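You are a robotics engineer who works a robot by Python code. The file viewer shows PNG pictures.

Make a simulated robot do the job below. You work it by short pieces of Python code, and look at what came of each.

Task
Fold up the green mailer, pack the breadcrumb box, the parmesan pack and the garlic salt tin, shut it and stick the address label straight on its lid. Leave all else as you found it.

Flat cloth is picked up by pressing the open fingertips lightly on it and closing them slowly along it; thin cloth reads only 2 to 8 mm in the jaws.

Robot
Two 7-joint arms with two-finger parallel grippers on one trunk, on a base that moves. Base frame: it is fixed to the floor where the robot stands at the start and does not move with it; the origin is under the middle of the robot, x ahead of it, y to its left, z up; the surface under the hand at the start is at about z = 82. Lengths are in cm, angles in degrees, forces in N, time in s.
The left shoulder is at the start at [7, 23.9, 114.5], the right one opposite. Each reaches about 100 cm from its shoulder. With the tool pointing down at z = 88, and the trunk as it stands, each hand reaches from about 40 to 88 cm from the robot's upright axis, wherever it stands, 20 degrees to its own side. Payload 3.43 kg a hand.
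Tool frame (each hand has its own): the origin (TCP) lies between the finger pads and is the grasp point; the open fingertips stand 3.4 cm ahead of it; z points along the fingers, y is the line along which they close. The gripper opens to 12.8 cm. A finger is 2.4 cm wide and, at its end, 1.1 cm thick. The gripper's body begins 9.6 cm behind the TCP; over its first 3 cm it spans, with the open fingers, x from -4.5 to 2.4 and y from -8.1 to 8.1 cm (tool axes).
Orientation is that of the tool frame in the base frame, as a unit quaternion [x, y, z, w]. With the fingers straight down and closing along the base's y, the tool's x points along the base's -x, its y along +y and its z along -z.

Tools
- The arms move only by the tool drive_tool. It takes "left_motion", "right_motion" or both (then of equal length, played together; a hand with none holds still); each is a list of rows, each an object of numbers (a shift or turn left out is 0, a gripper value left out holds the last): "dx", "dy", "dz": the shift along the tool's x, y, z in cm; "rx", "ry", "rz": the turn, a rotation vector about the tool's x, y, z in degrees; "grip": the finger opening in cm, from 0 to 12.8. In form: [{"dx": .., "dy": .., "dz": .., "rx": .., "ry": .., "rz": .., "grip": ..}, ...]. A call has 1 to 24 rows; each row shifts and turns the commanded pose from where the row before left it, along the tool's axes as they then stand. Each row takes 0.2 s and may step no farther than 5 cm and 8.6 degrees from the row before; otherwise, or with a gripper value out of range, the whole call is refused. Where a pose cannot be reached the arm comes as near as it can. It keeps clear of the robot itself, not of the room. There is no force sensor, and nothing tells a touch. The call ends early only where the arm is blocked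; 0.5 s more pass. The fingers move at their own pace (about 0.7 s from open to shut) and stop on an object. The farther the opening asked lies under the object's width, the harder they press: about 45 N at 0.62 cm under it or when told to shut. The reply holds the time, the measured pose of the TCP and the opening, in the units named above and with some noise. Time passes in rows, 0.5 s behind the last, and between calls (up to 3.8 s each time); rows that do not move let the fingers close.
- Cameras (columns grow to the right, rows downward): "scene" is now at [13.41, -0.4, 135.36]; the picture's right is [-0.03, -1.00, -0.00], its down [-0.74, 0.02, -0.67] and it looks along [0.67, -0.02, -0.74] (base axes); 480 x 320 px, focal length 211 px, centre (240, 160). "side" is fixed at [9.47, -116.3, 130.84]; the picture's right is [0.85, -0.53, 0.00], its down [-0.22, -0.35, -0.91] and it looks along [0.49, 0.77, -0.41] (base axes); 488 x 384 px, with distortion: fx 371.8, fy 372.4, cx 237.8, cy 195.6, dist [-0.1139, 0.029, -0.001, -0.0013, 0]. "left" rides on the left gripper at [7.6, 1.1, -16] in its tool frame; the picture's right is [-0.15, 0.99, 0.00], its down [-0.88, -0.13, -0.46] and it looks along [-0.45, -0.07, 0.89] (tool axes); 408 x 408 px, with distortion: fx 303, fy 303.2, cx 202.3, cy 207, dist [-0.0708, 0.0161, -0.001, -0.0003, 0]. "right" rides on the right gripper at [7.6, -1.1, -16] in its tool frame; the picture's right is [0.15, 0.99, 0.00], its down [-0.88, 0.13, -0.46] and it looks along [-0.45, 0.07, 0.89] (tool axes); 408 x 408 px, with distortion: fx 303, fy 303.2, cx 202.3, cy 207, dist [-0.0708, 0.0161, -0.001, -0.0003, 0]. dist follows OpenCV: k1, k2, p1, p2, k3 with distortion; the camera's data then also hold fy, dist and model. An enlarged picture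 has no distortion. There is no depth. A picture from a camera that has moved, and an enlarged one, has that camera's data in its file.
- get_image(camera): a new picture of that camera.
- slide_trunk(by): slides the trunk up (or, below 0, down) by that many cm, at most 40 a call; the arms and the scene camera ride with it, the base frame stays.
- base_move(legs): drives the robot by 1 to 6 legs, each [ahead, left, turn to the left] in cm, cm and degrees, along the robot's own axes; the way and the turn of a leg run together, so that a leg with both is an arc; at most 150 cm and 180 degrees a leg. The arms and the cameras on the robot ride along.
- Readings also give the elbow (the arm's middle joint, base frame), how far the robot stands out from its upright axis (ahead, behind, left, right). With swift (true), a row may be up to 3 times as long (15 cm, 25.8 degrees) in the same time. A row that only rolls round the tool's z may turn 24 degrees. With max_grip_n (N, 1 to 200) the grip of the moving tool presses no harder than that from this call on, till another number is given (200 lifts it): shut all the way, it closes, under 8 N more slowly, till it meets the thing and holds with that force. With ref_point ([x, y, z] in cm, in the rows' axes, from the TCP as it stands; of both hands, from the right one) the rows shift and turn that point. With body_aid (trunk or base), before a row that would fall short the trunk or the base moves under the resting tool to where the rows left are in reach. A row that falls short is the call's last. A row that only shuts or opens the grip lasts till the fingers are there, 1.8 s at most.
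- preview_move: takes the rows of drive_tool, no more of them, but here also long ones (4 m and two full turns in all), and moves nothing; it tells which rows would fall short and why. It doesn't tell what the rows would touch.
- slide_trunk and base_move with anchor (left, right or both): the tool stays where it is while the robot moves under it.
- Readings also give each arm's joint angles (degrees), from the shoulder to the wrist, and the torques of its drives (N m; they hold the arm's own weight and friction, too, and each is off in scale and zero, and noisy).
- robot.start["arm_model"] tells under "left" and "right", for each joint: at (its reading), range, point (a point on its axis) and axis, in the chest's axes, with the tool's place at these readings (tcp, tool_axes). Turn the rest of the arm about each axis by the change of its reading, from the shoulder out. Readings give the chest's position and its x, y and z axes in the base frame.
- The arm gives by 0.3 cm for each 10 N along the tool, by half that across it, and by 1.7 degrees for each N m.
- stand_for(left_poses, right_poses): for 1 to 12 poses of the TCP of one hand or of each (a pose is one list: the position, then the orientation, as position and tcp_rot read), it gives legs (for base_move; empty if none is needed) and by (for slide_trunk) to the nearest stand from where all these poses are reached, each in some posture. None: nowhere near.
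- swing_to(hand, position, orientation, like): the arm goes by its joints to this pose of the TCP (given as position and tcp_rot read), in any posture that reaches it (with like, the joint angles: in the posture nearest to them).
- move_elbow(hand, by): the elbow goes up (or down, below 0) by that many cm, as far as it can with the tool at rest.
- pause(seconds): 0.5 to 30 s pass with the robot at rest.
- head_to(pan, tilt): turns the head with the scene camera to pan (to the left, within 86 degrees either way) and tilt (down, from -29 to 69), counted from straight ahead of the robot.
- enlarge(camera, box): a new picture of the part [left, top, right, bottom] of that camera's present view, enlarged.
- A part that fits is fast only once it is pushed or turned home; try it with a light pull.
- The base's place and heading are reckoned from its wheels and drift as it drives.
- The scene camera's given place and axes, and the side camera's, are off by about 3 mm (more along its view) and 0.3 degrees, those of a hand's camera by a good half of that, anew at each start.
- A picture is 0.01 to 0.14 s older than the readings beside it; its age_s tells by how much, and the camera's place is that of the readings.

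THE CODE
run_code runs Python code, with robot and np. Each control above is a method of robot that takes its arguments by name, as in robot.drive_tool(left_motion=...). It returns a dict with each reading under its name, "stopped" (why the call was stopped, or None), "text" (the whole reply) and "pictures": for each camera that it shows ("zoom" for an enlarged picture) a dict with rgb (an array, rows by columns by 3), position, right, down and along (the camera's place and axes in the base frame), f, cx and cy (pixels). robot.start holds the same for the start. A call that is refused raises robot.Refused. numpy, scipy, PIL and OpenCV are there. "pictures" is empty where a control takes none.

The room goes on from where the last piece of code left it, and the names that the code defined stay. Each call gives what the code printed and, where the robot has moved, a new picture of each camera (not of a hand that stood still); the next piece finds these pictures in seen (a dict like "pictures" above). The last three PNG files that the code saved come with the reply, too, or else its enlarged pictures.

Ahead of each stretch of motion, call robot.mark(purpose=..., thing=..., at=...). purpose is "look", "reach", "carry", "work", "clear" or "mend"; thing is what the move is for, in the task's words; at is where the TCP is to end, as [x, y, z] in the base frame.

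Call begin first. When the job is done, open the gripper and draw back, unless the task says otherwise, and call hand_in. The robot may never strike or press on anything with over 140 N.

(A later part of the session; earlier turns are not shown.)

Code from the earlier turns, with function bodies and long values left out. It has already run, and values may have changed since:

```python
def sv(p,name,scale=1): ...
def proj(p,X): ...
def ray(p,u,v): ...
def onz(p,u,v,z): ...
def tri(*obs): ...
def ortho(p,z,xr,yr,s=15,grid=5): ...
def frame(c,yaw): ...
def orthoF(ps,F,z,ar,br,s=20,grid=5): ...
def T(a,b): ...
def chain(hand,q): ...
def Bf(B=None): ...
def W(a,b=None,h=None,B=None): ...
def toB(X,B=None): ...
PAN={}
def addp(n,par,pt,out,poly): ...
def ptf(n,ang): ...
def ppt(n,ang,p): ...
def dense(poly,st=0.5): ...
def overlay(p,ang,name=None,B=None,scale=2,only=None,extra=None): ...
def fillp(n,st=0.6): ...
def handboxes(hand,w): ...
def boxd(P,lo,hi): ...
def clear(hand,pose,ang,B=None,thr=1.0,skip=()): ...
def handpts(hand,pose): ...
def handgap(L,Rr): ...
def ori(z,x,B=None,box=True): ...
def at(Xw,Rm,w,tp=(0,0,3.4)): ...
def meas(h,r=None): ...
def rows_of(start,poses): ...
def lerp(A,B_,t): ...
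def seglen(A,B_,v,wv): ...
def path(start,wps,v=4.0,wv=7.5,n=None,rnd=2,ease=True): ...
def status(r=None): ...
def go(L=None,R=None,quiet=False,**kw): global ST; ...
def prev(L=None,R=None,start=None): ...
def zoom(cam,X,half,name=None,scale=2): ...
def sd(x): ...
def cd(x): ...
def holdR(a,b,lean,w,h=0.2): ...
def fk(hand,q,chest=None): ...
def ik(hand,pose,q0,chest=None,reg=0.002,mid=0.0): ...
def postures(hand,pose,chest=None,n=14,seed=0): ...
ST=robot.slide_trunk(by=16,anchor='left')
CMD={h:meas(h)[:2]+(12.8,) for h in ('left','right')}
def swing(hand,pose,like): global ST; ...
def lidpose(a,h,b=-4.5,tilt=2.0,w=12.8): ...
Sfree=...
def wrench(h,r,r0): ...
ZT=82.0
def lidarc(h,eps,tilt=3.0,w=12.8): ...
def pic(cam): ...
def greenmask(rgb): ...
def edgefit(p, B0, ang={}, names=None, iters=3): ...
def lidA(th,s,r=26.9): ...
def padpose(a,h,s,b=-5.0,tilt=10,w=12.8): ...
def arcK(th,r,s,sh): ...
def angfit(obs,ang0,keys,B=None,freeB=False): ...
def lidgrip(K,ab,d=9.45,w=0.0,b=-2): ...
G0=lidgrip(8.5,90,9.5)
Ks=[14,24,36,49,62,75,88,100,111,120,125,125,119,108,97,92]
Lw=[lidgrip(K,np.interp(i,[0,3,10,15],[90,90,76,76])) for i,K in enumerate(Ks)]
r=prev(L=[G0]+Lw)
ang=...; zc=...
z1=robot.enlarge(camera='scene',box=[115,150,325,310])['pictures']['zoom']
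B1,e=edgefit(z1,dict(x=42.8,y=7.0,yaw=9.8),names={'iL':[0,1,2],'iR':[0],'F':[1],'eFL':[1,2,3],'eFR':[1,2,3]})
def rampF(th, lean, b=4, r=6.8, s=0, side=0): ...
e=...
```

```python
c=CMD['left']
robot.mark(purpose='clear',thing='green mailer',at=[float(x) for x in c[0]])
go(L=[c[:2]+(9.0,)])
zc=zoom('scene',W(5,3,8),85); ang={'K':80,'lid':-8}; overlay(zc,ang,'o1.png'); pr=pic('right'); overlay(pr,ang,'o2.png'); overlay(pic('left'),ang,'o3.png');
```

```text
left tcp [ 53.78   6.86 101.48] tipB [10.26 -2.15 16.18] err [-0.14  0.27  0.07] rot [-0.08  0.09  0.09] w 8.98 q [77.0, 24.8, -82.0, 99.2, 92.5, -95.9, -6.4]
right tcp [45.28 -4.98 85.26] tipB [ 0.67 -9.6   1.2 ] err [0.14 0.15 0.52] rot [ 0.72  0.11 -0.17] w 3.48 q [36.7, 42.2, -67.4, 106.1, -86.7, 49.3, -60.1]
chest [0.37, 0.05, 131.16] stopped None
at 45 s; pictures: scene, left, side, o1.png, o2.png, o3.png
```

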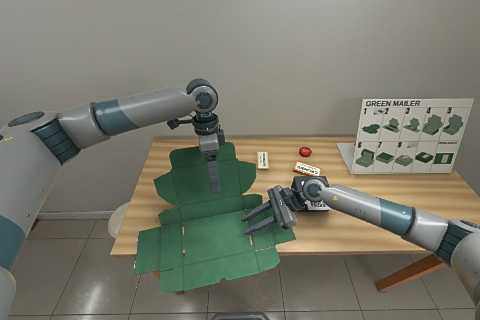

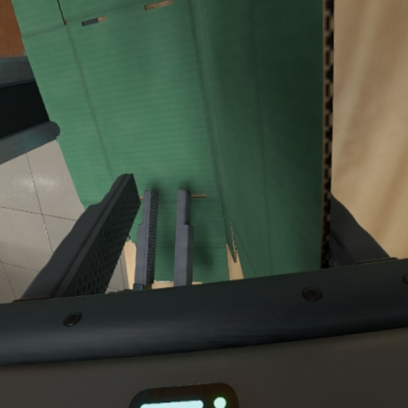

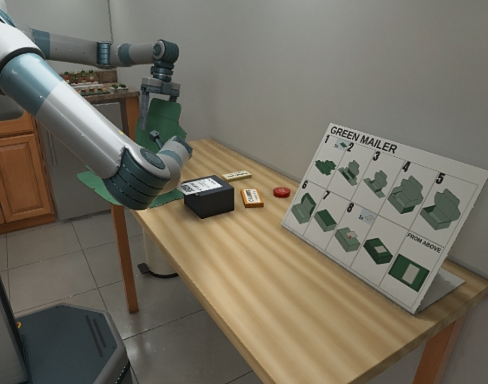

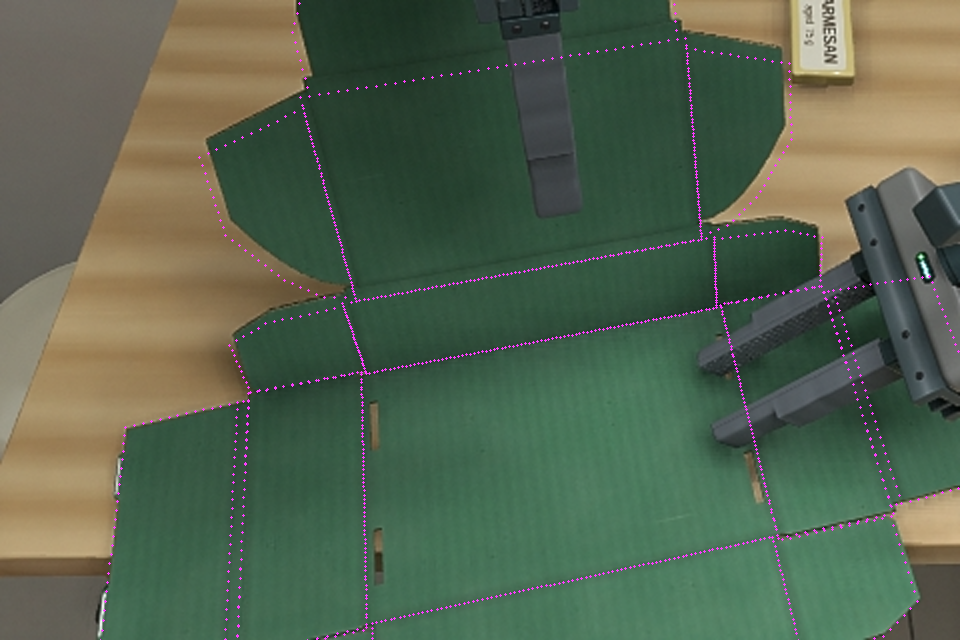

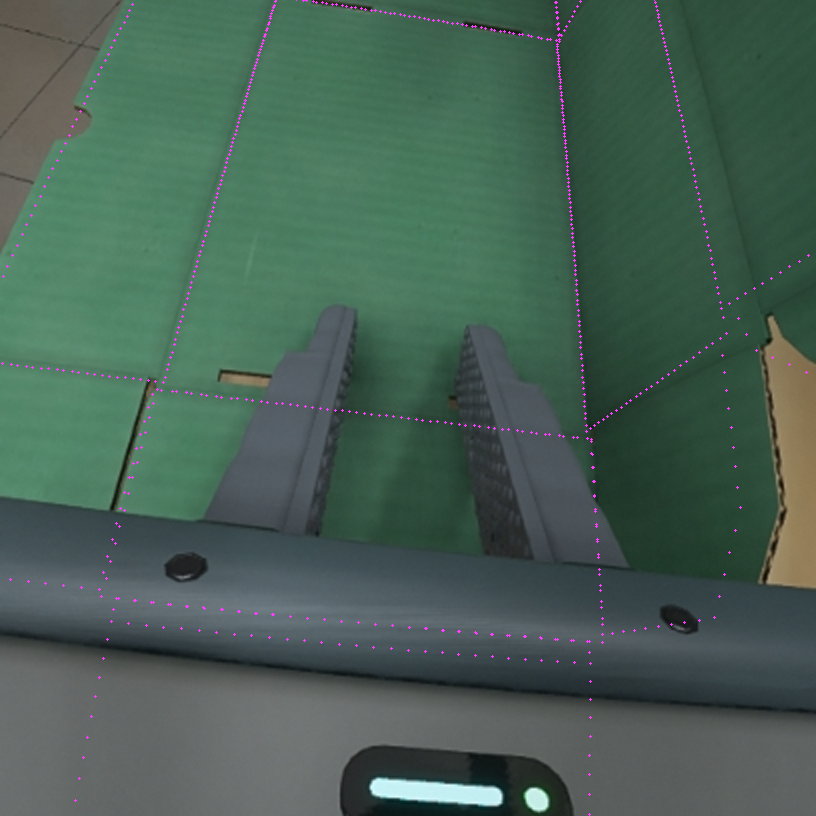

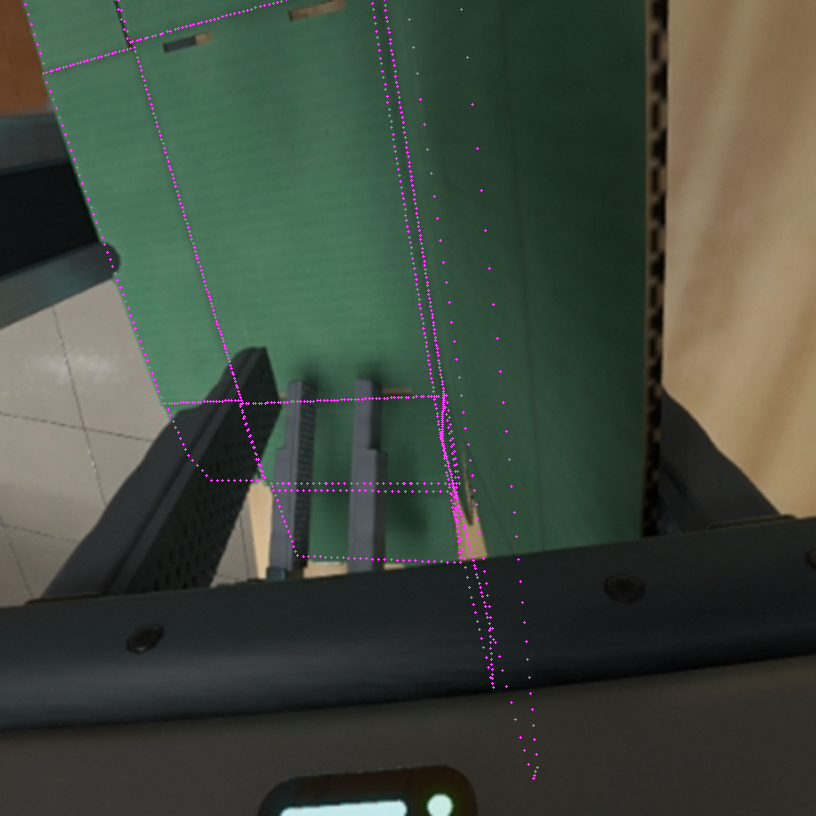

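```python
from scipy.optimize import brentq
c=CMD['left']; m=meas('left')
tipB=toB(m[0]+m[1][:,2]*3.4); u=-(Bf()[1].T@m[1][:,2]); print(tipB,u)
f=lambda d: np.hypot((tipB-d*u)[0]-7.45,(tipB-d*u)[2]-0.15)-6.85
d=brentq(f,6,12); cr=tipB-d*u; K0=np.degrees(np.arctan2(cr[2]-0.15,cr[0]-7.45)); print(d,K0)
def lidgrip(K,ab,d,w=0.0,b=tipB[1]):
    u=np.array([cd(ab),0,sd(ab)]); Rm=ori(-u,[0,1,0])
    return at(W(np.array([7.45+6.85*cd(K),b,0.15+6.85*sd(K)])+d*u),Rm,w)
Hn=holdR(0,-10.3,52,0.3,h=-0.6); cr_=CMD['right']
print(clear('right',holdR(0,-10.3,52,0.3,h=0.3),{'K':138,'lid':-42},skip=('base',),thr=0.9))
G0=lidgrip(K0,76,d)
Ks=[92,103,114,124,132,138,138,130,118,105,94,88]
Lw=[lidgrip(K,np.interp(K,[86,138],[78,96]),d-0.1) for K in Ks]
r=prev(L=[G0]+Lw)
if 'every row' in r['text']:
    robot.mark(purpose='work',thing='green mailer',at=[float(x) for x in Lw[-1][0]])
    up=np.array([0,0,1.0])
    go(L=[G0[:2]+(0.0,)]*6,R=[(cr_[0]+up*0.9,cr_[1],3.5),(cr_[0]+up,cr_[1],0.3),(Hn[0]+up*1.3,Hn[1],0.3),(Hn[0]+up*1.2,Hn[1],0.3),(Hn[0]+up*0.4,Hn[1],0.3),Hn],quiet=True)
    print(ST['left_grip_width'],wrench('right',ST,Sfree))
    if ST['left_grip_width']<0.8:
        go(L=Lw+[Lw[-1][:2]+(10.0,)])
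        ang={'K':86,'lid':-5}
        zc=zoom('scene',W(5,3,4),85); overlay(zc,ang,'o1.png'); overlay(pic('right'),ang,'o2.png')
```

```text
[10.26 -2.15 16.18] [ 0.24 -0.    0.97]
9.486275169245099 85.8668571402172
[('K', 'F+', 0.7), ('eKR', 'F+', 0.64), ('oR', 'f+', 0.86), ('oR', 'f-', 0.86), ('wR', 'F+', 0.45)]
every row is in reach
5.4 (array([ 2.47,  2.11, 19.94]), array([-9.88,  5.05, -6.76, -6.33, -2.72,  1.78, -0.09]))
at 47 s; pictures: scene, right, left, side
```

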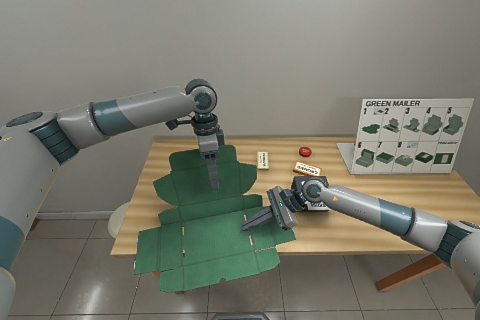

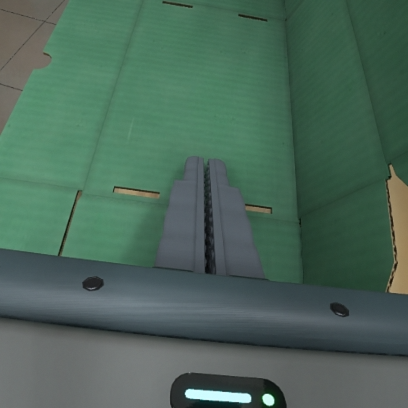

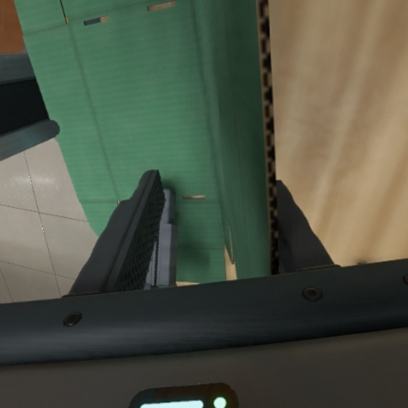

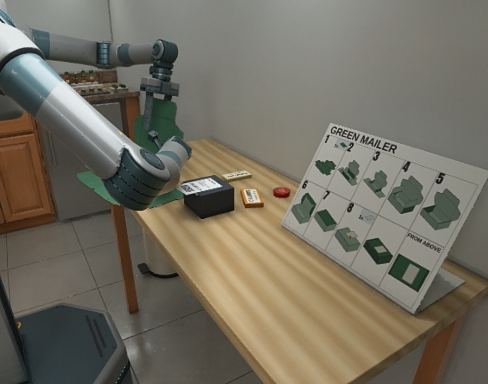

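```python
print(ST['text']); sv(pic('left'),'o1.png',2); z=zoom('side',W(10,-2,22),30,'o2.png')
```

```text
time_s: 47.0
left_position: [53.69, 6.99, 101.45]
left_tcp_rot: [0.636, 0.763, -0.092, -0.078]
left_grip_width: 5.4
left_joint angles: [76.9, 25.2, -81.9, 99.8, 92.4, -95.8, -5.2]
left_joint torques: [31.91, 3.33, 10.89, 3.16, -0.26, -0.47, 0.36]
left_elbow: [45.82, 39.17, 122.59]
right_position: [44.77, -4.88, 85.37]
right_tcp_rot: [0.573, 0.688, 0.288, -0.339]
right_grip_width: 0.18
right_joint angles: [36.5, 42.1, -67.5, 106.3, -86.5, 49.5, -61.1]
right_joint torques: [9.19, 11.54, 0.39, -0.94, -2.34, 1.46, -0.11]
right_elbow: [28.08, -50.29, 104.7]
left joints allow a turn about the tool's z of: [160.0, -180.0]
right joints allow a turn about the tool's z of: [230.0, -110.0]
trunk travel left (down, up): [-79.0, 15.0]
robot x, y, heading: [0.22, 0.11, 0.1]
stands out: [64.9, 29.9, 46.2, 58.6]
chest position: [0.35, 0.04, 131.17]
chest axes: [[1.0, 0.0, -0.0028], [0.0, 1.0, 0.0005], [0.0028, -0.0005, 1.0]]
head pan, tilt: [-1.5, 47.8]
at 49 s; pictures: o1.png, o2.png
```

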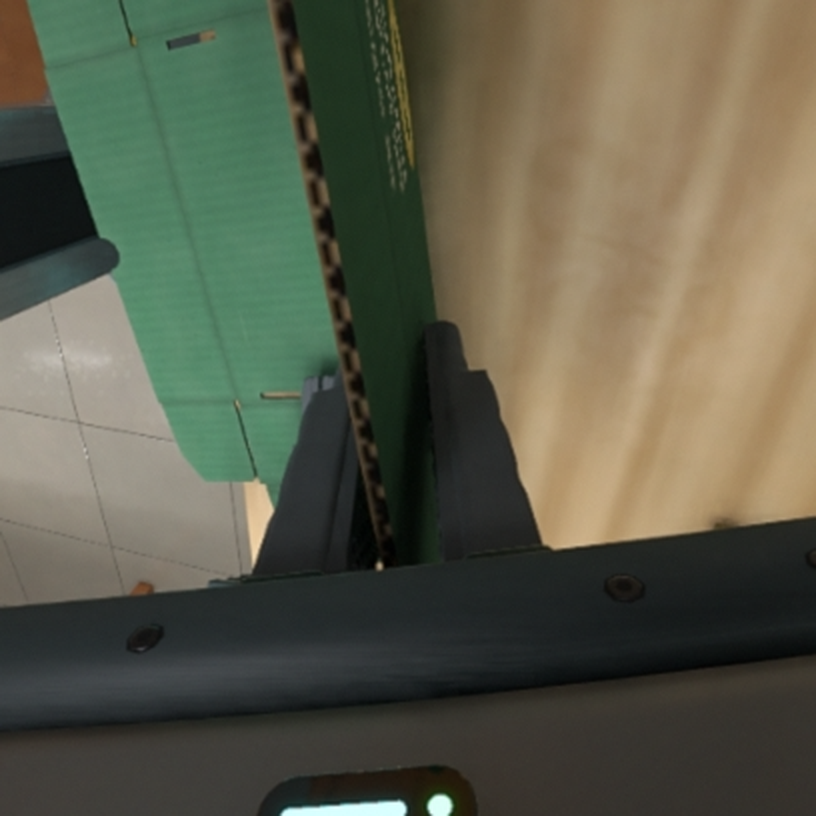

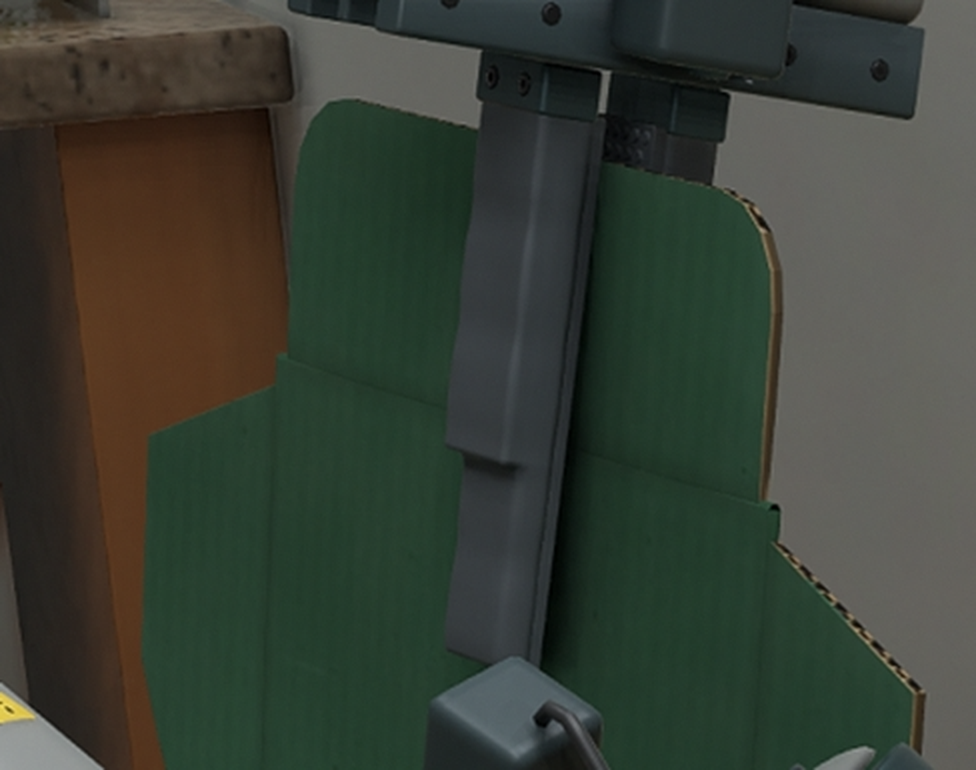

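```python
go(L=[G0,G0]+Lw+[Lw[-1][:2]+(10.0,)],max_grip_n=200)
ang={'K':86,'lid':-5}
zc=zoom('scene',W(5,3,4),85); overlay(zc,ang,'o1.png'); overlay(pic('right'),ang,'o2.png');
```

```text
left tcp [ 52.97   7.04 101.56] tipB [ 9.64 -1.84 16.23] err [0.06 0.33 0.03] rot [-0.07  0.17 -0.1 ] w 9.95 q [78.0, 26.0, -82.9, 103.3, 91.2, -94.6, -2.7]
right tcp [44.76 -4.86 85.37] tipB [ 0.14 -9.38  1.32] err [0.1  0.16 0.93] rot [ 1.01 -0.24  0.1 ] w 0.18 q [36.7, 42.3, -67.4, 106.8, -86.7, 49.6, -60.5]
chest [0.23, -0.09, 130.79] stopped None
at 53 s; pictures: scene, left, side, o1.png, o2.png
```

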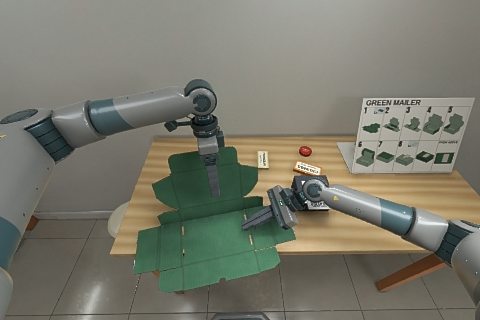

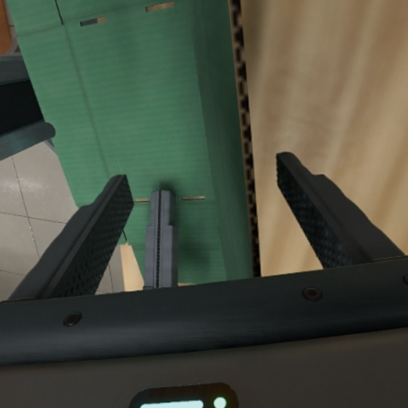

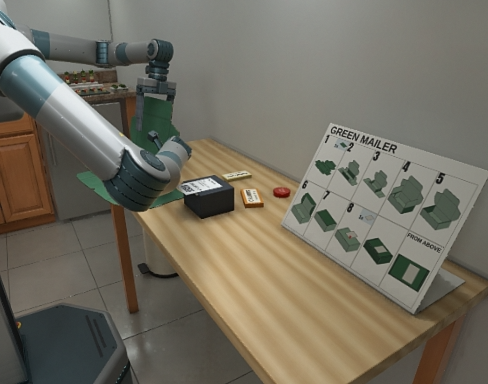

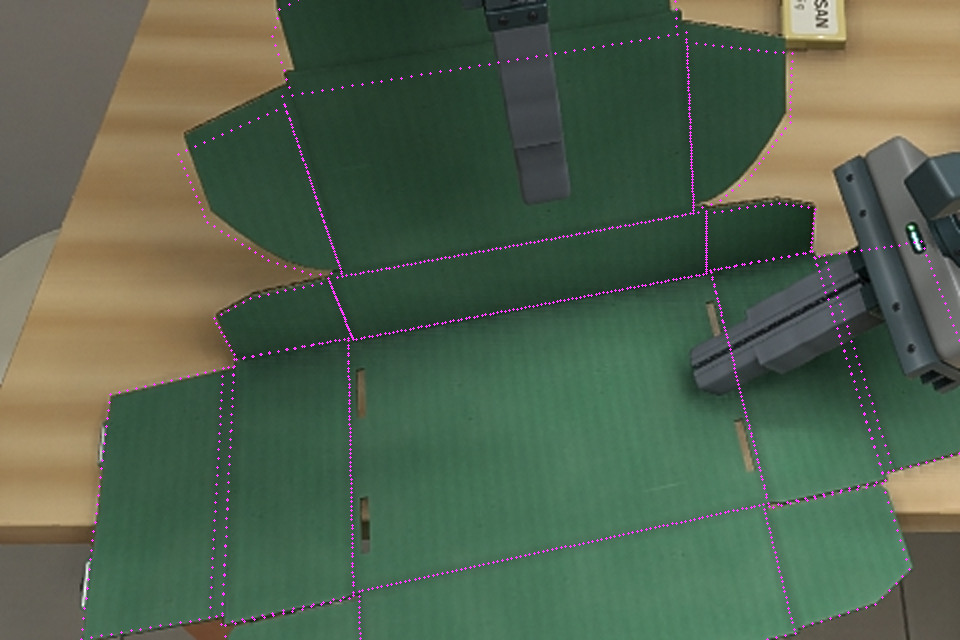

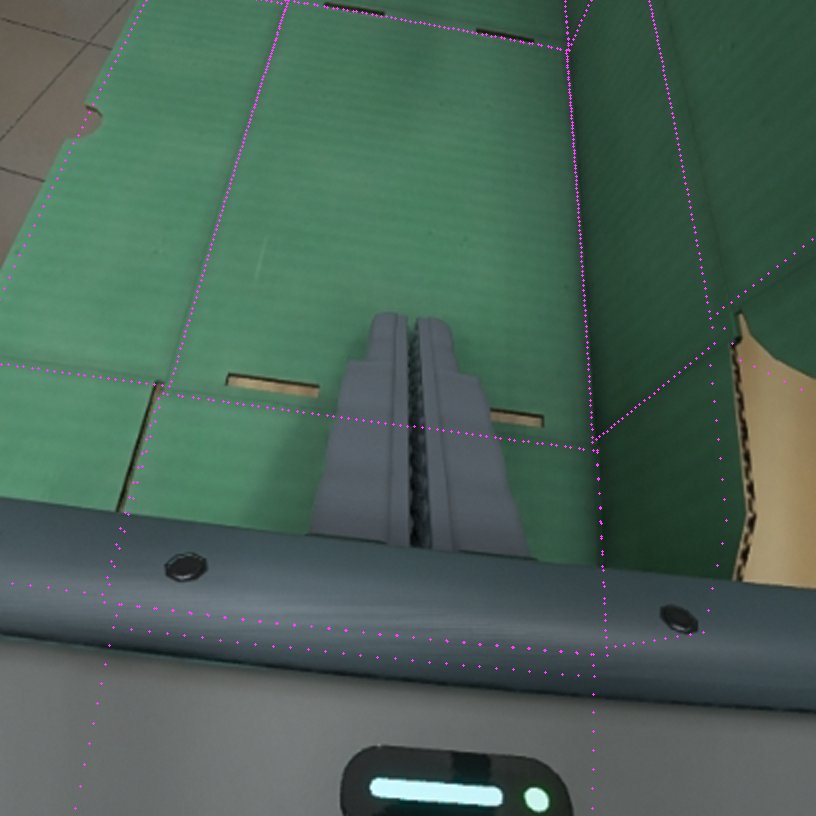

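```python
def padF(th,lean,w,r=6.7,s=2.2,b=4.0):
    Rm=ori([sd(lean),0,-cd(lean)],[0,1,0]); sg=-np.sign((Bf()[1].T@Rm[:,1])[0])
    return at(W(-7.45-r*cd(th),b,0.1+r*sd(th)),Rm,w,(0,sg*w/2,3.4-s))
for dz in (6,10,14):
    ch=np.array(ST['chest position'])+[0,0,dz]; print('trunk',dz, 'right',ik('right',CMD['right'],ST['right_joint angles'],ch,reg=0.002)[0].round(0))
    for lean,w in ((15,12.8),(20,10),(25,8)):
        q=np.array(ST['left_joint angles'])
        for p in path(CMD['left'],[(CMD['left'][0]+[0,0,12],CMD['left'][1],10),padF(0,lean,w)],n=8):
            q,e,m=ik('left',p,q,ch,reg=0.01,mid=0.1)
        q,e,m=ik('left',p,q,ch,reg=0.002)
        pts=fk('left',q,ch)[2]; print('  lean',lean,round(e,2),round(m),q.round(0),'elbow',pts[3].round(0),'wrist',pts[5].round(0))
```

```text
trunk 6 right [ 33.  39. -68.  98. -86.  48. -69.]
  lean 15 0.0 13 [  53.   26. -110.  131.   28.  -95.   32.] elbow [ 38.  40. 112.] wrist [ 27.   8. 108.]
  lean 20 0.0 12 [  52.   24. -115.  132.   22. -101.   37.] elbow [ 38.  38. 111.] wrist [ 24.   8. 107.]
  lean 25 0.0 9 [  50.   21. -119.  133.   16. -106.   40.] elbow [ 37.  36. 109.] wrist [ 21.   7. 106.]
trunk 10 right [ 31.  37. -68.  92. -84.  48. -76.]
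  lean 15 0.0 19 [  49.   27. -111.  125.   24.  -91.   29.] elbow [ 36.  40. 114.] wrist [ 27.   8. 108.]
  lean 20 0.0 17 [  48.   24. -115.  127.   18.  -97.   34.] elbow [ 36.  39. 113.] wrist [ 24.   8. 107.]
  lean 25 0.0 13 [  46.   22. -118.  127.   11. -102.   37.] elbow [ 35.  37. 112.] wrist [ 21.   7. 106.]
trunk 14 right [ 28.  34. -67.  84. -82.  48. -82.]
  lean 15 0.0 25 [  46.   27. -111.  119.   21.  -87.   27.] elbow [ 34.  40. 116.] wrist [ 27.   8. 108.]
  lean 20 0.0 23 [  44.   25. -114.  121.   14.  -92.   32.] elbow [ 34.  39. 115.] wrist [ 24.   8. 107.]
  lean 25 0.0 18 [  42.   23. -118.  121.    8.  -97.   35.] elbow [ 33.  38. 114.] wrist [ 21.   7. 106.]
at 53 s; pictures: none, as the robot has not moved
```

```python
robot.mark(purpose='clear',thing='green mailer',at=[float(x) for x in CMD['left'][0]+[0,0,11]])
ST=robot.slide_trunk(by=11,anchor='right')
CMD['left']=(CMD['left'][0]+[0,0.25,11],CMD['left'][1],10.0); status(); print(ST['right_joint torques'])
pr=pic('right'); overlay(pr,{'K':83,'lid':-7},'o2.png');
```

```text
left tcp [ 52.85   7.   112.44] tipB [ 9.52 -1.86 27.11] err [-0.06  0.04 -0.09] rot [-0.07  0.17 -0.1 ] w 9.95 q [78.2, 25.9, -83.4, 103.3, 91.3, -94.2, -2.7]
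right tcp [44.77 -4.84 85.37] tipB [ 0.17 -9.36  1.33] err [0.11 0.18 0.93] rot [ 1.16 -0.31 -0.12] w 0.18 q [30.4, 36.3, -68.1, 90.6, -82.5, 47.2, -77.7]
chest [0.33, -0.05, 141.98] stopped None
[7.69, 11.41, -0.22, -1.8, -2.73, 0.74, -0.16]
at 55 s; pictures: scene, left, side, o2.png
```

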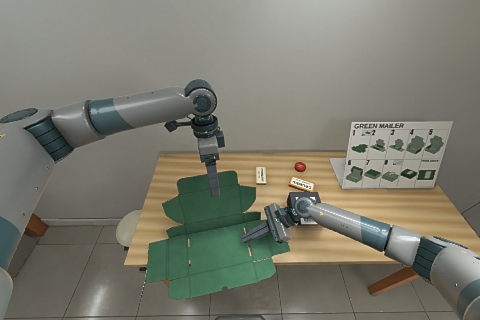

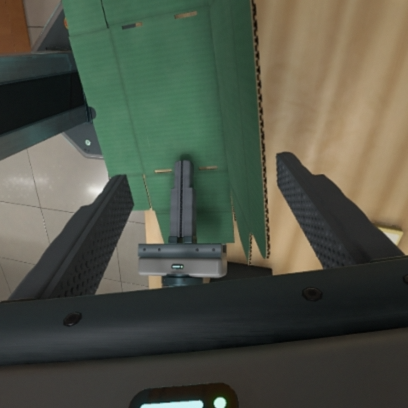

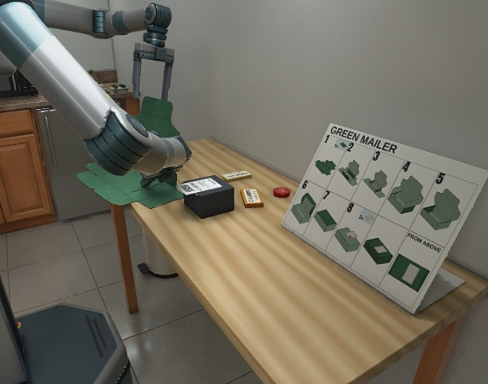

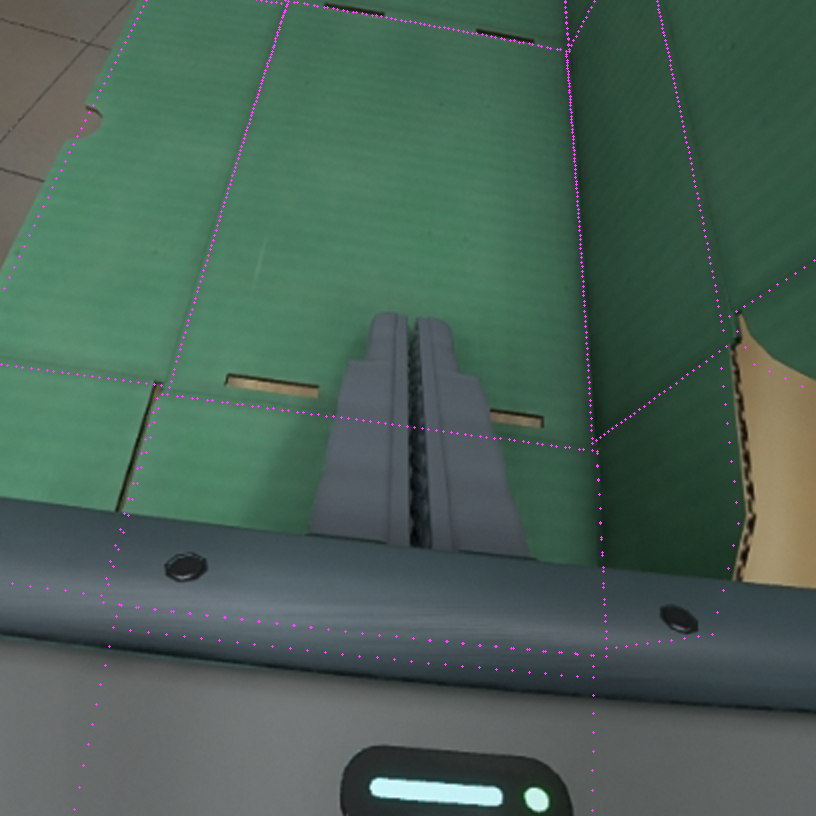

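```python
ANG={'K':82,'lid':-7}
def tipF(th,lean=20,w=10,r=4.5,b=-3.0,t=0.2):
    Rm=ori([sd(lean),0,-cd(lean)],[0,1,0]); sg=-np.sign((Bf()[1].T@Rm[:,1])[0])
    return at(W(-7.45-r*cd(th)-t*sd(th),b,0.15+r*sd(th)-t*cd(th)),Rm,w,(0,sg*w/2,3.4))
c=CMD['left']
Fpre=padF(0,20,10,r=7.8,b=-3)
Fup=(Fpre[0]+[-1.2,0,6],Fpre[1],10)
wp1=(c[0]+[-3,-0.5,3],c[1],10); wp2=lerp(wp1,Fup,0.45); wp2=(wp2[0]+[-3,0,3],wp2[1],10)
Lw=path(c,[wp1,wp2,Fup,Fpre],v=4.3)
for p in Lw:
    cl=clear('left',p,ANG,thr=0.7)
    if cl: print(toB(p[0]),cl)
arc=[padF(t,20,10,r=6.65,b=-3) for t in (0,6,16,28,41,55,68)]+[tipF(t) for t in (82,96,110,122,131,135,135,126,110,92,76)]
print(len(Lw),min(handgap(a,CMD['right'])[0] for a in Lw+arc), clear('right',meas('right'),{'F':135},skip=('base',),thr=0.8))
r=prev(L=Lw[1::2]+arc[::2])
if 'every row' in r['text']:
    robot.mark(purpose='reach',thing='green mailer',at=[float(x) for x in Fpre[0]])
    go(L=Lw); overlay(pic('left'),ANG,'o1.png')
```

```text
[ 8.78 -1.89 31.98] [('tuck', 'f+', 0.47)]
[-11.36  -2.93   4.96] [('F', 'f-', 0.55)]
11 4.943155506365157 []
every row is in reach
left tcp [32.12  2.39 85.12] tipB [-9.85 -2.72 -0.07] err [-0.11  0.26  0.18] rot [ 0.01 -0.29  0.17] w 9.95 q [52.1, 12.0, -119.8, 119.5, 23.8, -95.5, 42.6]
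right tcp [44.74 -4.88 85.37] tipB [ 0.12 -9.4   1.32] err [0.08 0.14 0.93] rot [ 1.08 -0.24 -0.08] w 0.18 q [30.4, 36.3, -68.1, 90.4, -82.5, 47.2, -77.8]
chest [0.23, -0.11, 141.9] stopped None
at 58 s; pictures: scene, left, side, o1.png
```

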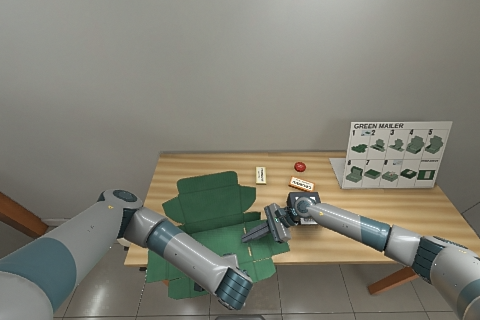

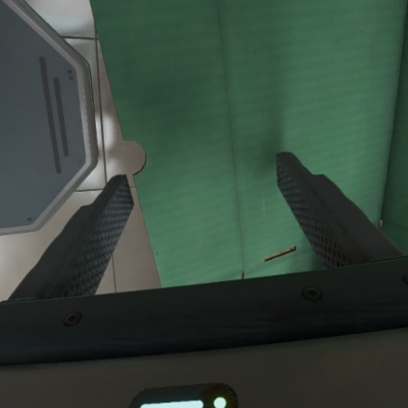

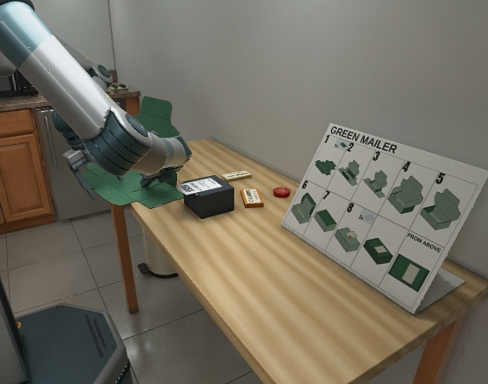

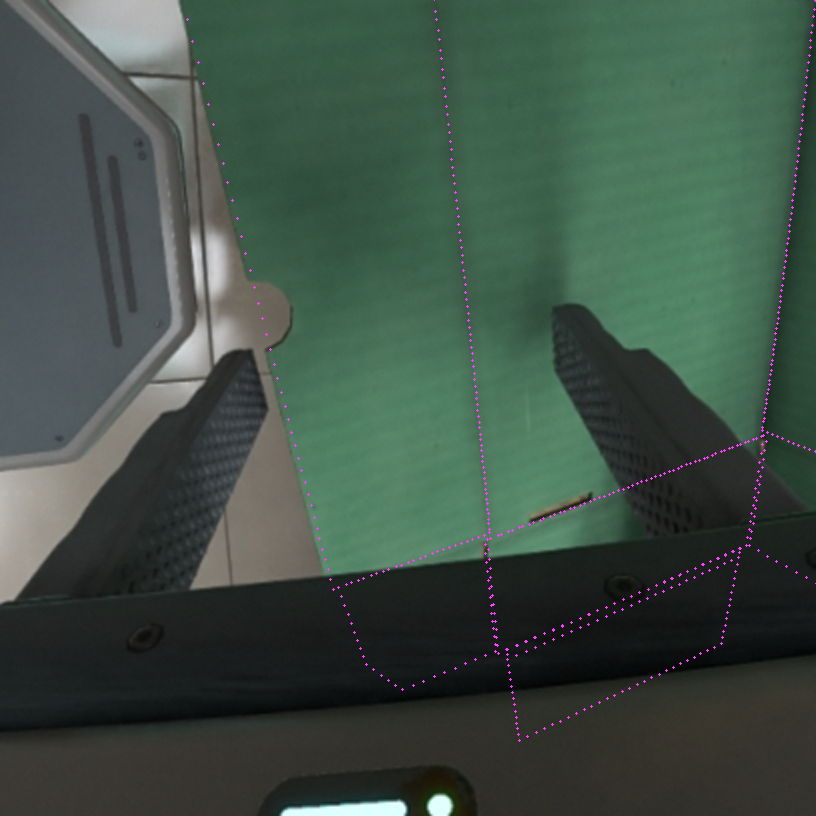

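```python
arc=[padF(t,20,10,r=r_,b=-3) for t,r_ in ((0,7.1),(2,6.7),(9,6.6),(19,6.6),(31,6.6),(44,6.6),(57,6.6),(69,6.65))]+[tipF(t) for t in (83,97,110,121,129,133,133,124,108,90,74)]
robot.mark(purpose='work',thing='green mailer',at=[float(x) for x in arc[-1][0]])
go(L=arc)
ANG['F']=86
overlay(pic('left'),ANG,'o1.png'); overlay(pic('right'),ANG,'o2.png');
```

```text
left tcp [37.7   2.94 91.48] tipB [-4.26 -3.18  6.29] err [-0.06 -0.18  0.15] rot [-0.21 -0.23 -0.03] w 9.95 q [59.9, 15.0, -113.8, 124.1, 32.1, -95.7, 38.3]
right tcp [44.75 -4.89 85.37] tipB [ 0.13 -9.41  1.32] err [0.09 0.13 0.93] rot [ 1.05 -0.28 -0.02] w 0.18 q [30.4, 36.3, -68.1, 90.4, -82.5, 47.2, -77.8]
chest [0.24, -0.12, 141.93] stopped None
at 62 s; pictures: scene, left, side, o1.png, o2.png
```

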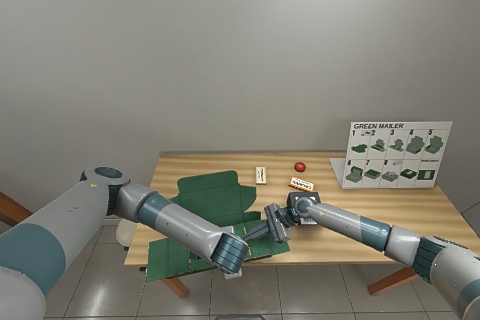

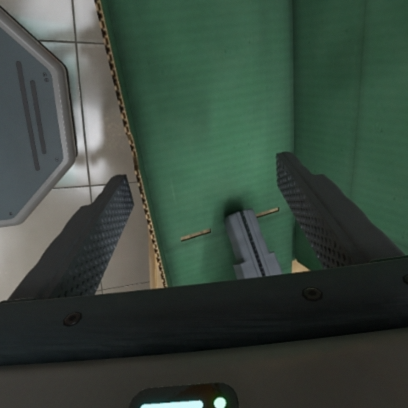

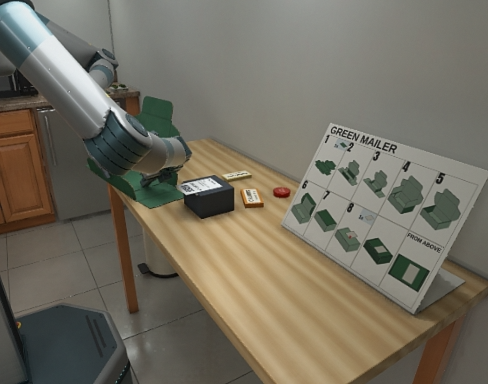

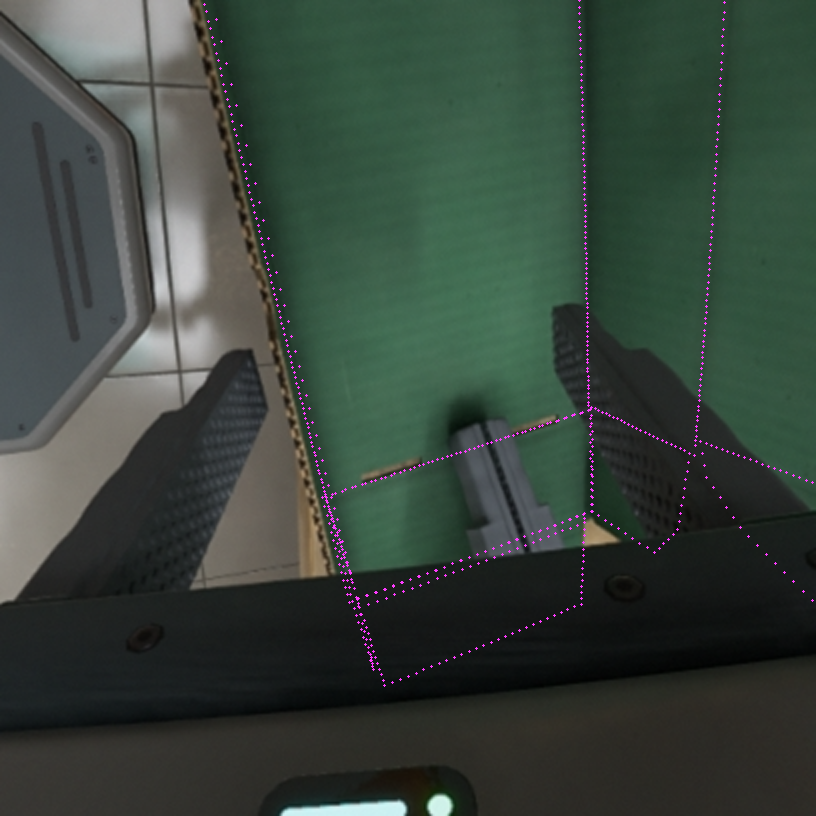

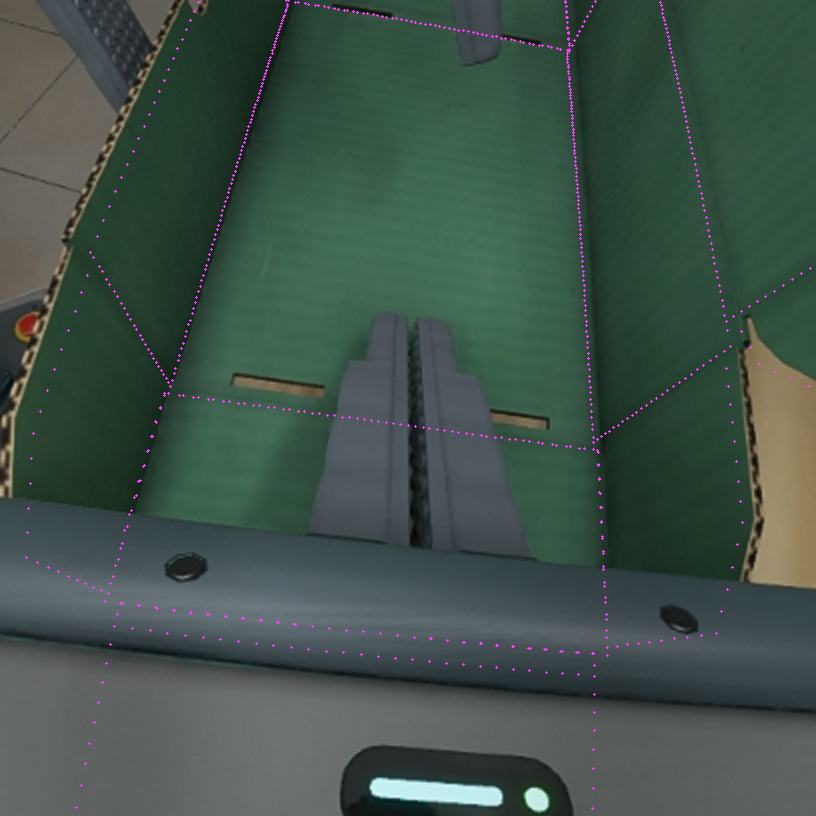

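```python
ANG={'K':82,'lid':-7,'F':82}
def leanori(side,left,back,yaw=0):
    # hand leaning outward (side=+1 left, -1 right) and toward the robot; camera toward the robot, turned by yaw
    z=np.array([np.tan(np.radians(back)),-side*np.tan(np.radians(left)),-1.0])
    return ori(z,[-cd(yaw),side*sd(yaw),0])
def fingerdist(hand,pose,n,ang,keys=('f+','f-','F+','F-')):
    P=(W(ppt(n,ang,FINE[n]))-pose[0])@pose[1]; hb=handboxes(hand,pose[2])
    return min(boxd(P,*hb[k]).min() for k in keys)-0.15
FINE={n:fillp(n,0.25) for n in PAN if n[0] in 'ewios' or n=='tuck'}
def earpose(hand,n,phi,Rm,ang,r=4.6,hh=3.0,gap=0.0,w=0.0):
    a=dict(ang); a[n]=phi; s=1 if n[2]=='L' else -1; t=-1 if n[1]=='F' else 1
    P=W(ppt(n,a,[t*(7.45+hh),s*(11.3+r),0.1])); nout=Bf()[1]@ptf(n,a)[0]@np.array([0,0,-1.])
    nout[2]=0; nout/=np.linalg.norm(nout); P[2]=ZT+hh
    mk=lambda d: at(P+nout*d,Rm,w)
    d=6.0
    while fingerdist(hand,mk(d),n,a)>gap+0.02 and d>-1: d-=max(0.02,(fingerdist(hand,mk(d),n,a)-gap)*0.9)
    return mk(d),a
def check(hand,seq,thr=0.5,ign=()):
    for i,(p,a) in enumerate(seq):
        cl=[c for c in clear(hand,p,a,thr=thr) if not (c[0] in ign and c[1][0] in 'fF')]
        print(i,toB(p[0]+p[1][:,2]*3.4),round(p[2],1),cl)
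phis=[12,30,50,70,90,110,127,140,146]
EF=[earpose('left','eFL',0,leanori(1,12,15,45),ANG,gap=0.8)]+[earpose('left','eFL',f,leanori(1,np.interp(f,[0,90],[12,18]),np.interp(f,[0,90,146],[15,8,0]),np.interp(f,[0,110],[40,0])),ANG) for f in phis]
check('left',EF,ign=('eFL',))
A2=dict(ANG,eFL=92)
EK=[earpose('left','eKL',0,leanori(1,40,0),A2,gap=0.8)]+[earpose('left','eKL',f,leanori(1,np.interp(f,[0,50,146],[40,40,22]),np.interp(f,[0,50,146],[0,0,8])),A2) for f in phis]
check('left',EK,ign=('eKL',),thr=0.8)
```

```text
0 [-10.44  15.9    3.  ] 0.0 []
1 [-8.53 16.14  3.  ] 0.0 []
2 [-6.73 15.95  3.  ] 0.0 []
3 [-5.43 15.52  3.  ] 0.0 []
4 [-4.14 14.41  3.  ] 0.0 []
5 [-3.31 12.57  3.  ] 0.0 []
6 [-3.05 11.21  3.  ] 0.0 []
7 [-3.2   9.91  3.  ] 0.0 []
8 [-3.61  8.9   3.  ] 0.0 []
9 [-3.88  8.47  3.  ] 0.0 []
0 [10.41 15.9   3.  ] 0.0 []
1 [ 8.45 16.13  3.  ] 0.0 []
2 [ 7.01 16.11  3.  ] 0.0 []
3 [ 5.37 15.46  3.  ] 0.0 []
4 [ 4.05 14.15  3.  ] 0.0 []
5 [ 3.31 12.4   3.  ] 0.0 []
6 [ 3.1  11.07  3.  ] 0.0 []
7 [3.26 9.83 3.  ] 0.0 []
8 [3.67 8.85 3.  ] 0.0 []
9 [3.95 8.42 3.  ] 0.0 []
at 62 s; pictures: none, as the robot has not moved
```

```python
phis=[12,30,50,70,90,110,127,141,151]
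EF=[earpose('left','eFL',0,leanori(1,12,15,45),ANG,gap=1.0)]+[earpose('left','eFL',f,leanori(1,np.interp(f,[0,90],[12,18]),np.interp(f,[0,90,151],[15,8,0]),np.interp(f,[0,120],[40,0])),ANG) for f in phis]
c=CMD['left']; E0=EF[0][0]
wp1=(c[0]+[-0.5,1.5,5],c[1],10)
wp2=lerp(wp1,(E0[0]+[0,0,6.5],E0[1],0),0.6); wp2=(wp2[0]+[0,0,0.5],wp2[1],0)
app=path(c,[wp1,wp2,(E0[0]+[-0.3,0,5],E0[1],0),E0],v=4.0)
app=[(p[0],p[1],10 if p[0][2]<94 and i<3 else 0) for i,p in enumerate(app)]
push=path(E0,[e[0] for e in EF[1:]],v=1.9,wv=7,rnd=0)
Ee=EF[-1][0]
out=[Ee,at(W(-2.4,10.0,3.3),leanori(1,22,0),0),at(W(-1.2,13.0,3.8),leanori(1,28,0),0),at(W(-0.3,15.5,4.2),leanori(1,32,0),0)]
check('left',[(p,ANG) for p in app],thr=0.8)
Lw=app+push+out; print(len(app),len(push),len(Lw))
r=prev(L=Lw[1::2])
if 'every row' in r['text']:
    robot.mark(purpose='reach',thing='green mailer',at=[float(x) for x in E0[0]])
    go(L=app,quiet=True)
    robot.mark(purpose='work',thing='green mailer',at=[float(x) for x in Ee[0]])
    go(L=push+out)
    ANG['eFL']=92
    overlay(pic('left'),ANG,'o1.png'); overlay(pic('right'),ANG,'o2.png'); zc=zoom('scene',W(0,8,3),60); overlay(zc,ANG,'o3.png')
```

```text
0 [-4.26 -2.45  7.88] 10 [('F', 'f-', 0.55)]
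1 [-4.85 -0.36 10.42] 0 []
2 [-5.8   2.33 10.9 ] 0 []
3 [-6.7   4.81 10.8 ] 0 []
4 [-7.62  7.29 10.55] 0 []
5 [-8.55  9.77 10.11] 0 []
6 [-9.5  12.25  9.38] 0 []
7 [-10.45  14.73   8.08] 0 []
8 [-10.76  15.92   4.83] 0 []
9 [-10.65  15.9    3.  ] 0 []
10 10 24
left hand would fall short: row 3, 4 (row 3: joint 4 at its end (1 is at the shoulder); short by 1.4 cm and 3.0 degrees; another posture of the arm reaches the last pose; with body_aid the robot looks for a place from which the rows are in reach)
at 62 s; pictures: scene, side
```

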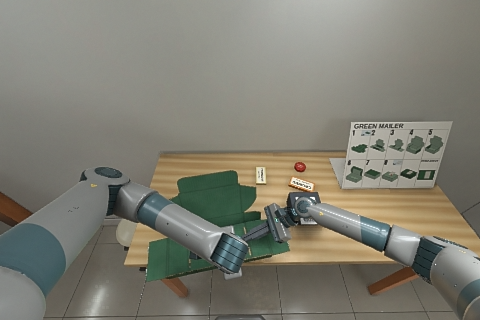

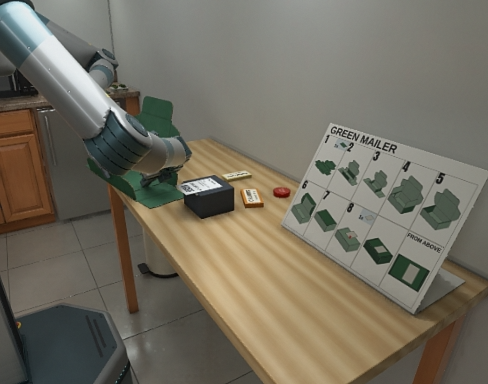

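```python
EF=[earpose('left','eFL',0,leanori(1,36,2,25),ANG,gap=1.0,r=4.0)]+[earpose('left','eFL',f,leanori(1,np.interp(f,[0,90,151],[36,30,24]),np.interp(f,[0,90],[2,0]),np.interp(f,[0,90],[22,0])),ANG,r=np.interp(f,[0,90],[4.0,4.6])) for f in phis]
c=CMD['left']; E0=EF[0][0]
Eup=(E0[0]+[-0.3,0,5.5],E0[1],0)
wp1=lerp((c[0]+[0,0,4.3],c[1],10),Eup,0.12)
wp2=lerp(wp1,Eup,0.55); wp2=(wp2[0]+[1.5,0,0.6],wp2[1],0)
app=path(c,[wp1,wp2,Eup,E0],v=4.0,wv=7.5)
app=[(p[0],p[1],10 if i<2 else 0) for i,p in enumerate(app)]
push=path(E0,[e[0] for e in EF[1:]],v=1.9,wv=7,rnd=0)
Ee=EF[-1][0]
out=[Ee,at(W(-2.4,10.0,3.3),leanori(1,26,0),0),at(W(-1.2,13.0,3.8),leanori(1,30,0),0),at(W(-0.3,15.5,4.2),leanori(1,34,0),0)]
check('left',[(p,ANG) for p in app],thr=0.8); check('left',EF,ign=('eFL',))
Lw=app+push+out; print(len(app),len(push),len(Lw))
r=prev(L=Lw[1::2])
if 'every row' in r['text'] and not any(clear('left',p,ANG,thr=0.25) for p in app):
    robot.mark(purpose='reach',thing='green mailer',at=[float(x) for x in E0[0]])
    go(L=app,quiet=True)
    robot.mark(purpose='work',thing='green mailer',at=[float(x) for x in Ee[0]])
    go(L=push+out)
    ANG['eFL']=92
    overlay(pic('left'),ANG,'o1.png'); overlay(pic('right'),ANG,'o2.png'); zc=zoom('scene',W(0,8,3),60); overlay(zc,ANG,'o3.png')
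```

```text
0 [-4.51 -2.21  7.49] 10 []
1 [-5.08 -0.66  9.23] 10 []
2 [-5.52  0.86  9.69] 0 []
3 [-5.92  2.36  9.8 ] 0 []
4 [-6.29  3.83  9.74] 0 []
5 [-6.69  5.31  9.65] 0 []
6 [-7.14  6.8   9.55] 0 []
7 [-7.71  8.3   9.41] 0 []
8 [-8.36  9.82  9.24] 0 []
9 [-9.1  11.36  9.04] 0 []
10 [-9.91 12.92  8.73] 0 []
11 [-10.66  14.48   7.87] 0 []
12 [-10.93  15.32   4.87] 0 []
13 [-10.83  15.3    3.  ] 0 []
0 [-10.83  15.3    3.  ] 0.0 []
1 [-8.36 15.58  3.  ] 0.0 []
2 [-7.12 15.71  3.  ] 0.0 []
3 [-5.62 15.34  3.  ] 0.0 []
4 [-4.21 14.2   3.  ] 0.0 []
5 [-3.31 12.41  3.  ] 0.0 []
6 [-3.09 11.1   3.  ] 0.0 []
7 [-3.24  9.86  3.  ] 0.0 []
8 [-3.71  8.78  3.  ] 0.0 []
9 [-4.24  8.07  3.  ] 0.0 []
14 9 27
every row is in reach
left tcp [39.32 23.99 88.77] tipB [-0.1  15.35  3.95] err [ 0.21 -0.11 -0.25] rot [-0.1  -0.09  0.13] w 0.0 q [47.9, 64.5, -98.1, 116.2, 66.5, -27.6, 61.5]
right tcp [44.89 -4.78 85.19] tipB [ 0.29 -9.33  1.14] err [0.23 0.24 0.75] rot [ 0.98 -0.36 -0.05] w 0.18 q [30.4, 36.2, -68.1, 90.4, -82.5, 47.3, -77.8]
chest [0.27, 0.13, 141.91] stopped None
at 70 s; pictures: scene, left, side, o1.png, o2.png, o3.png
```

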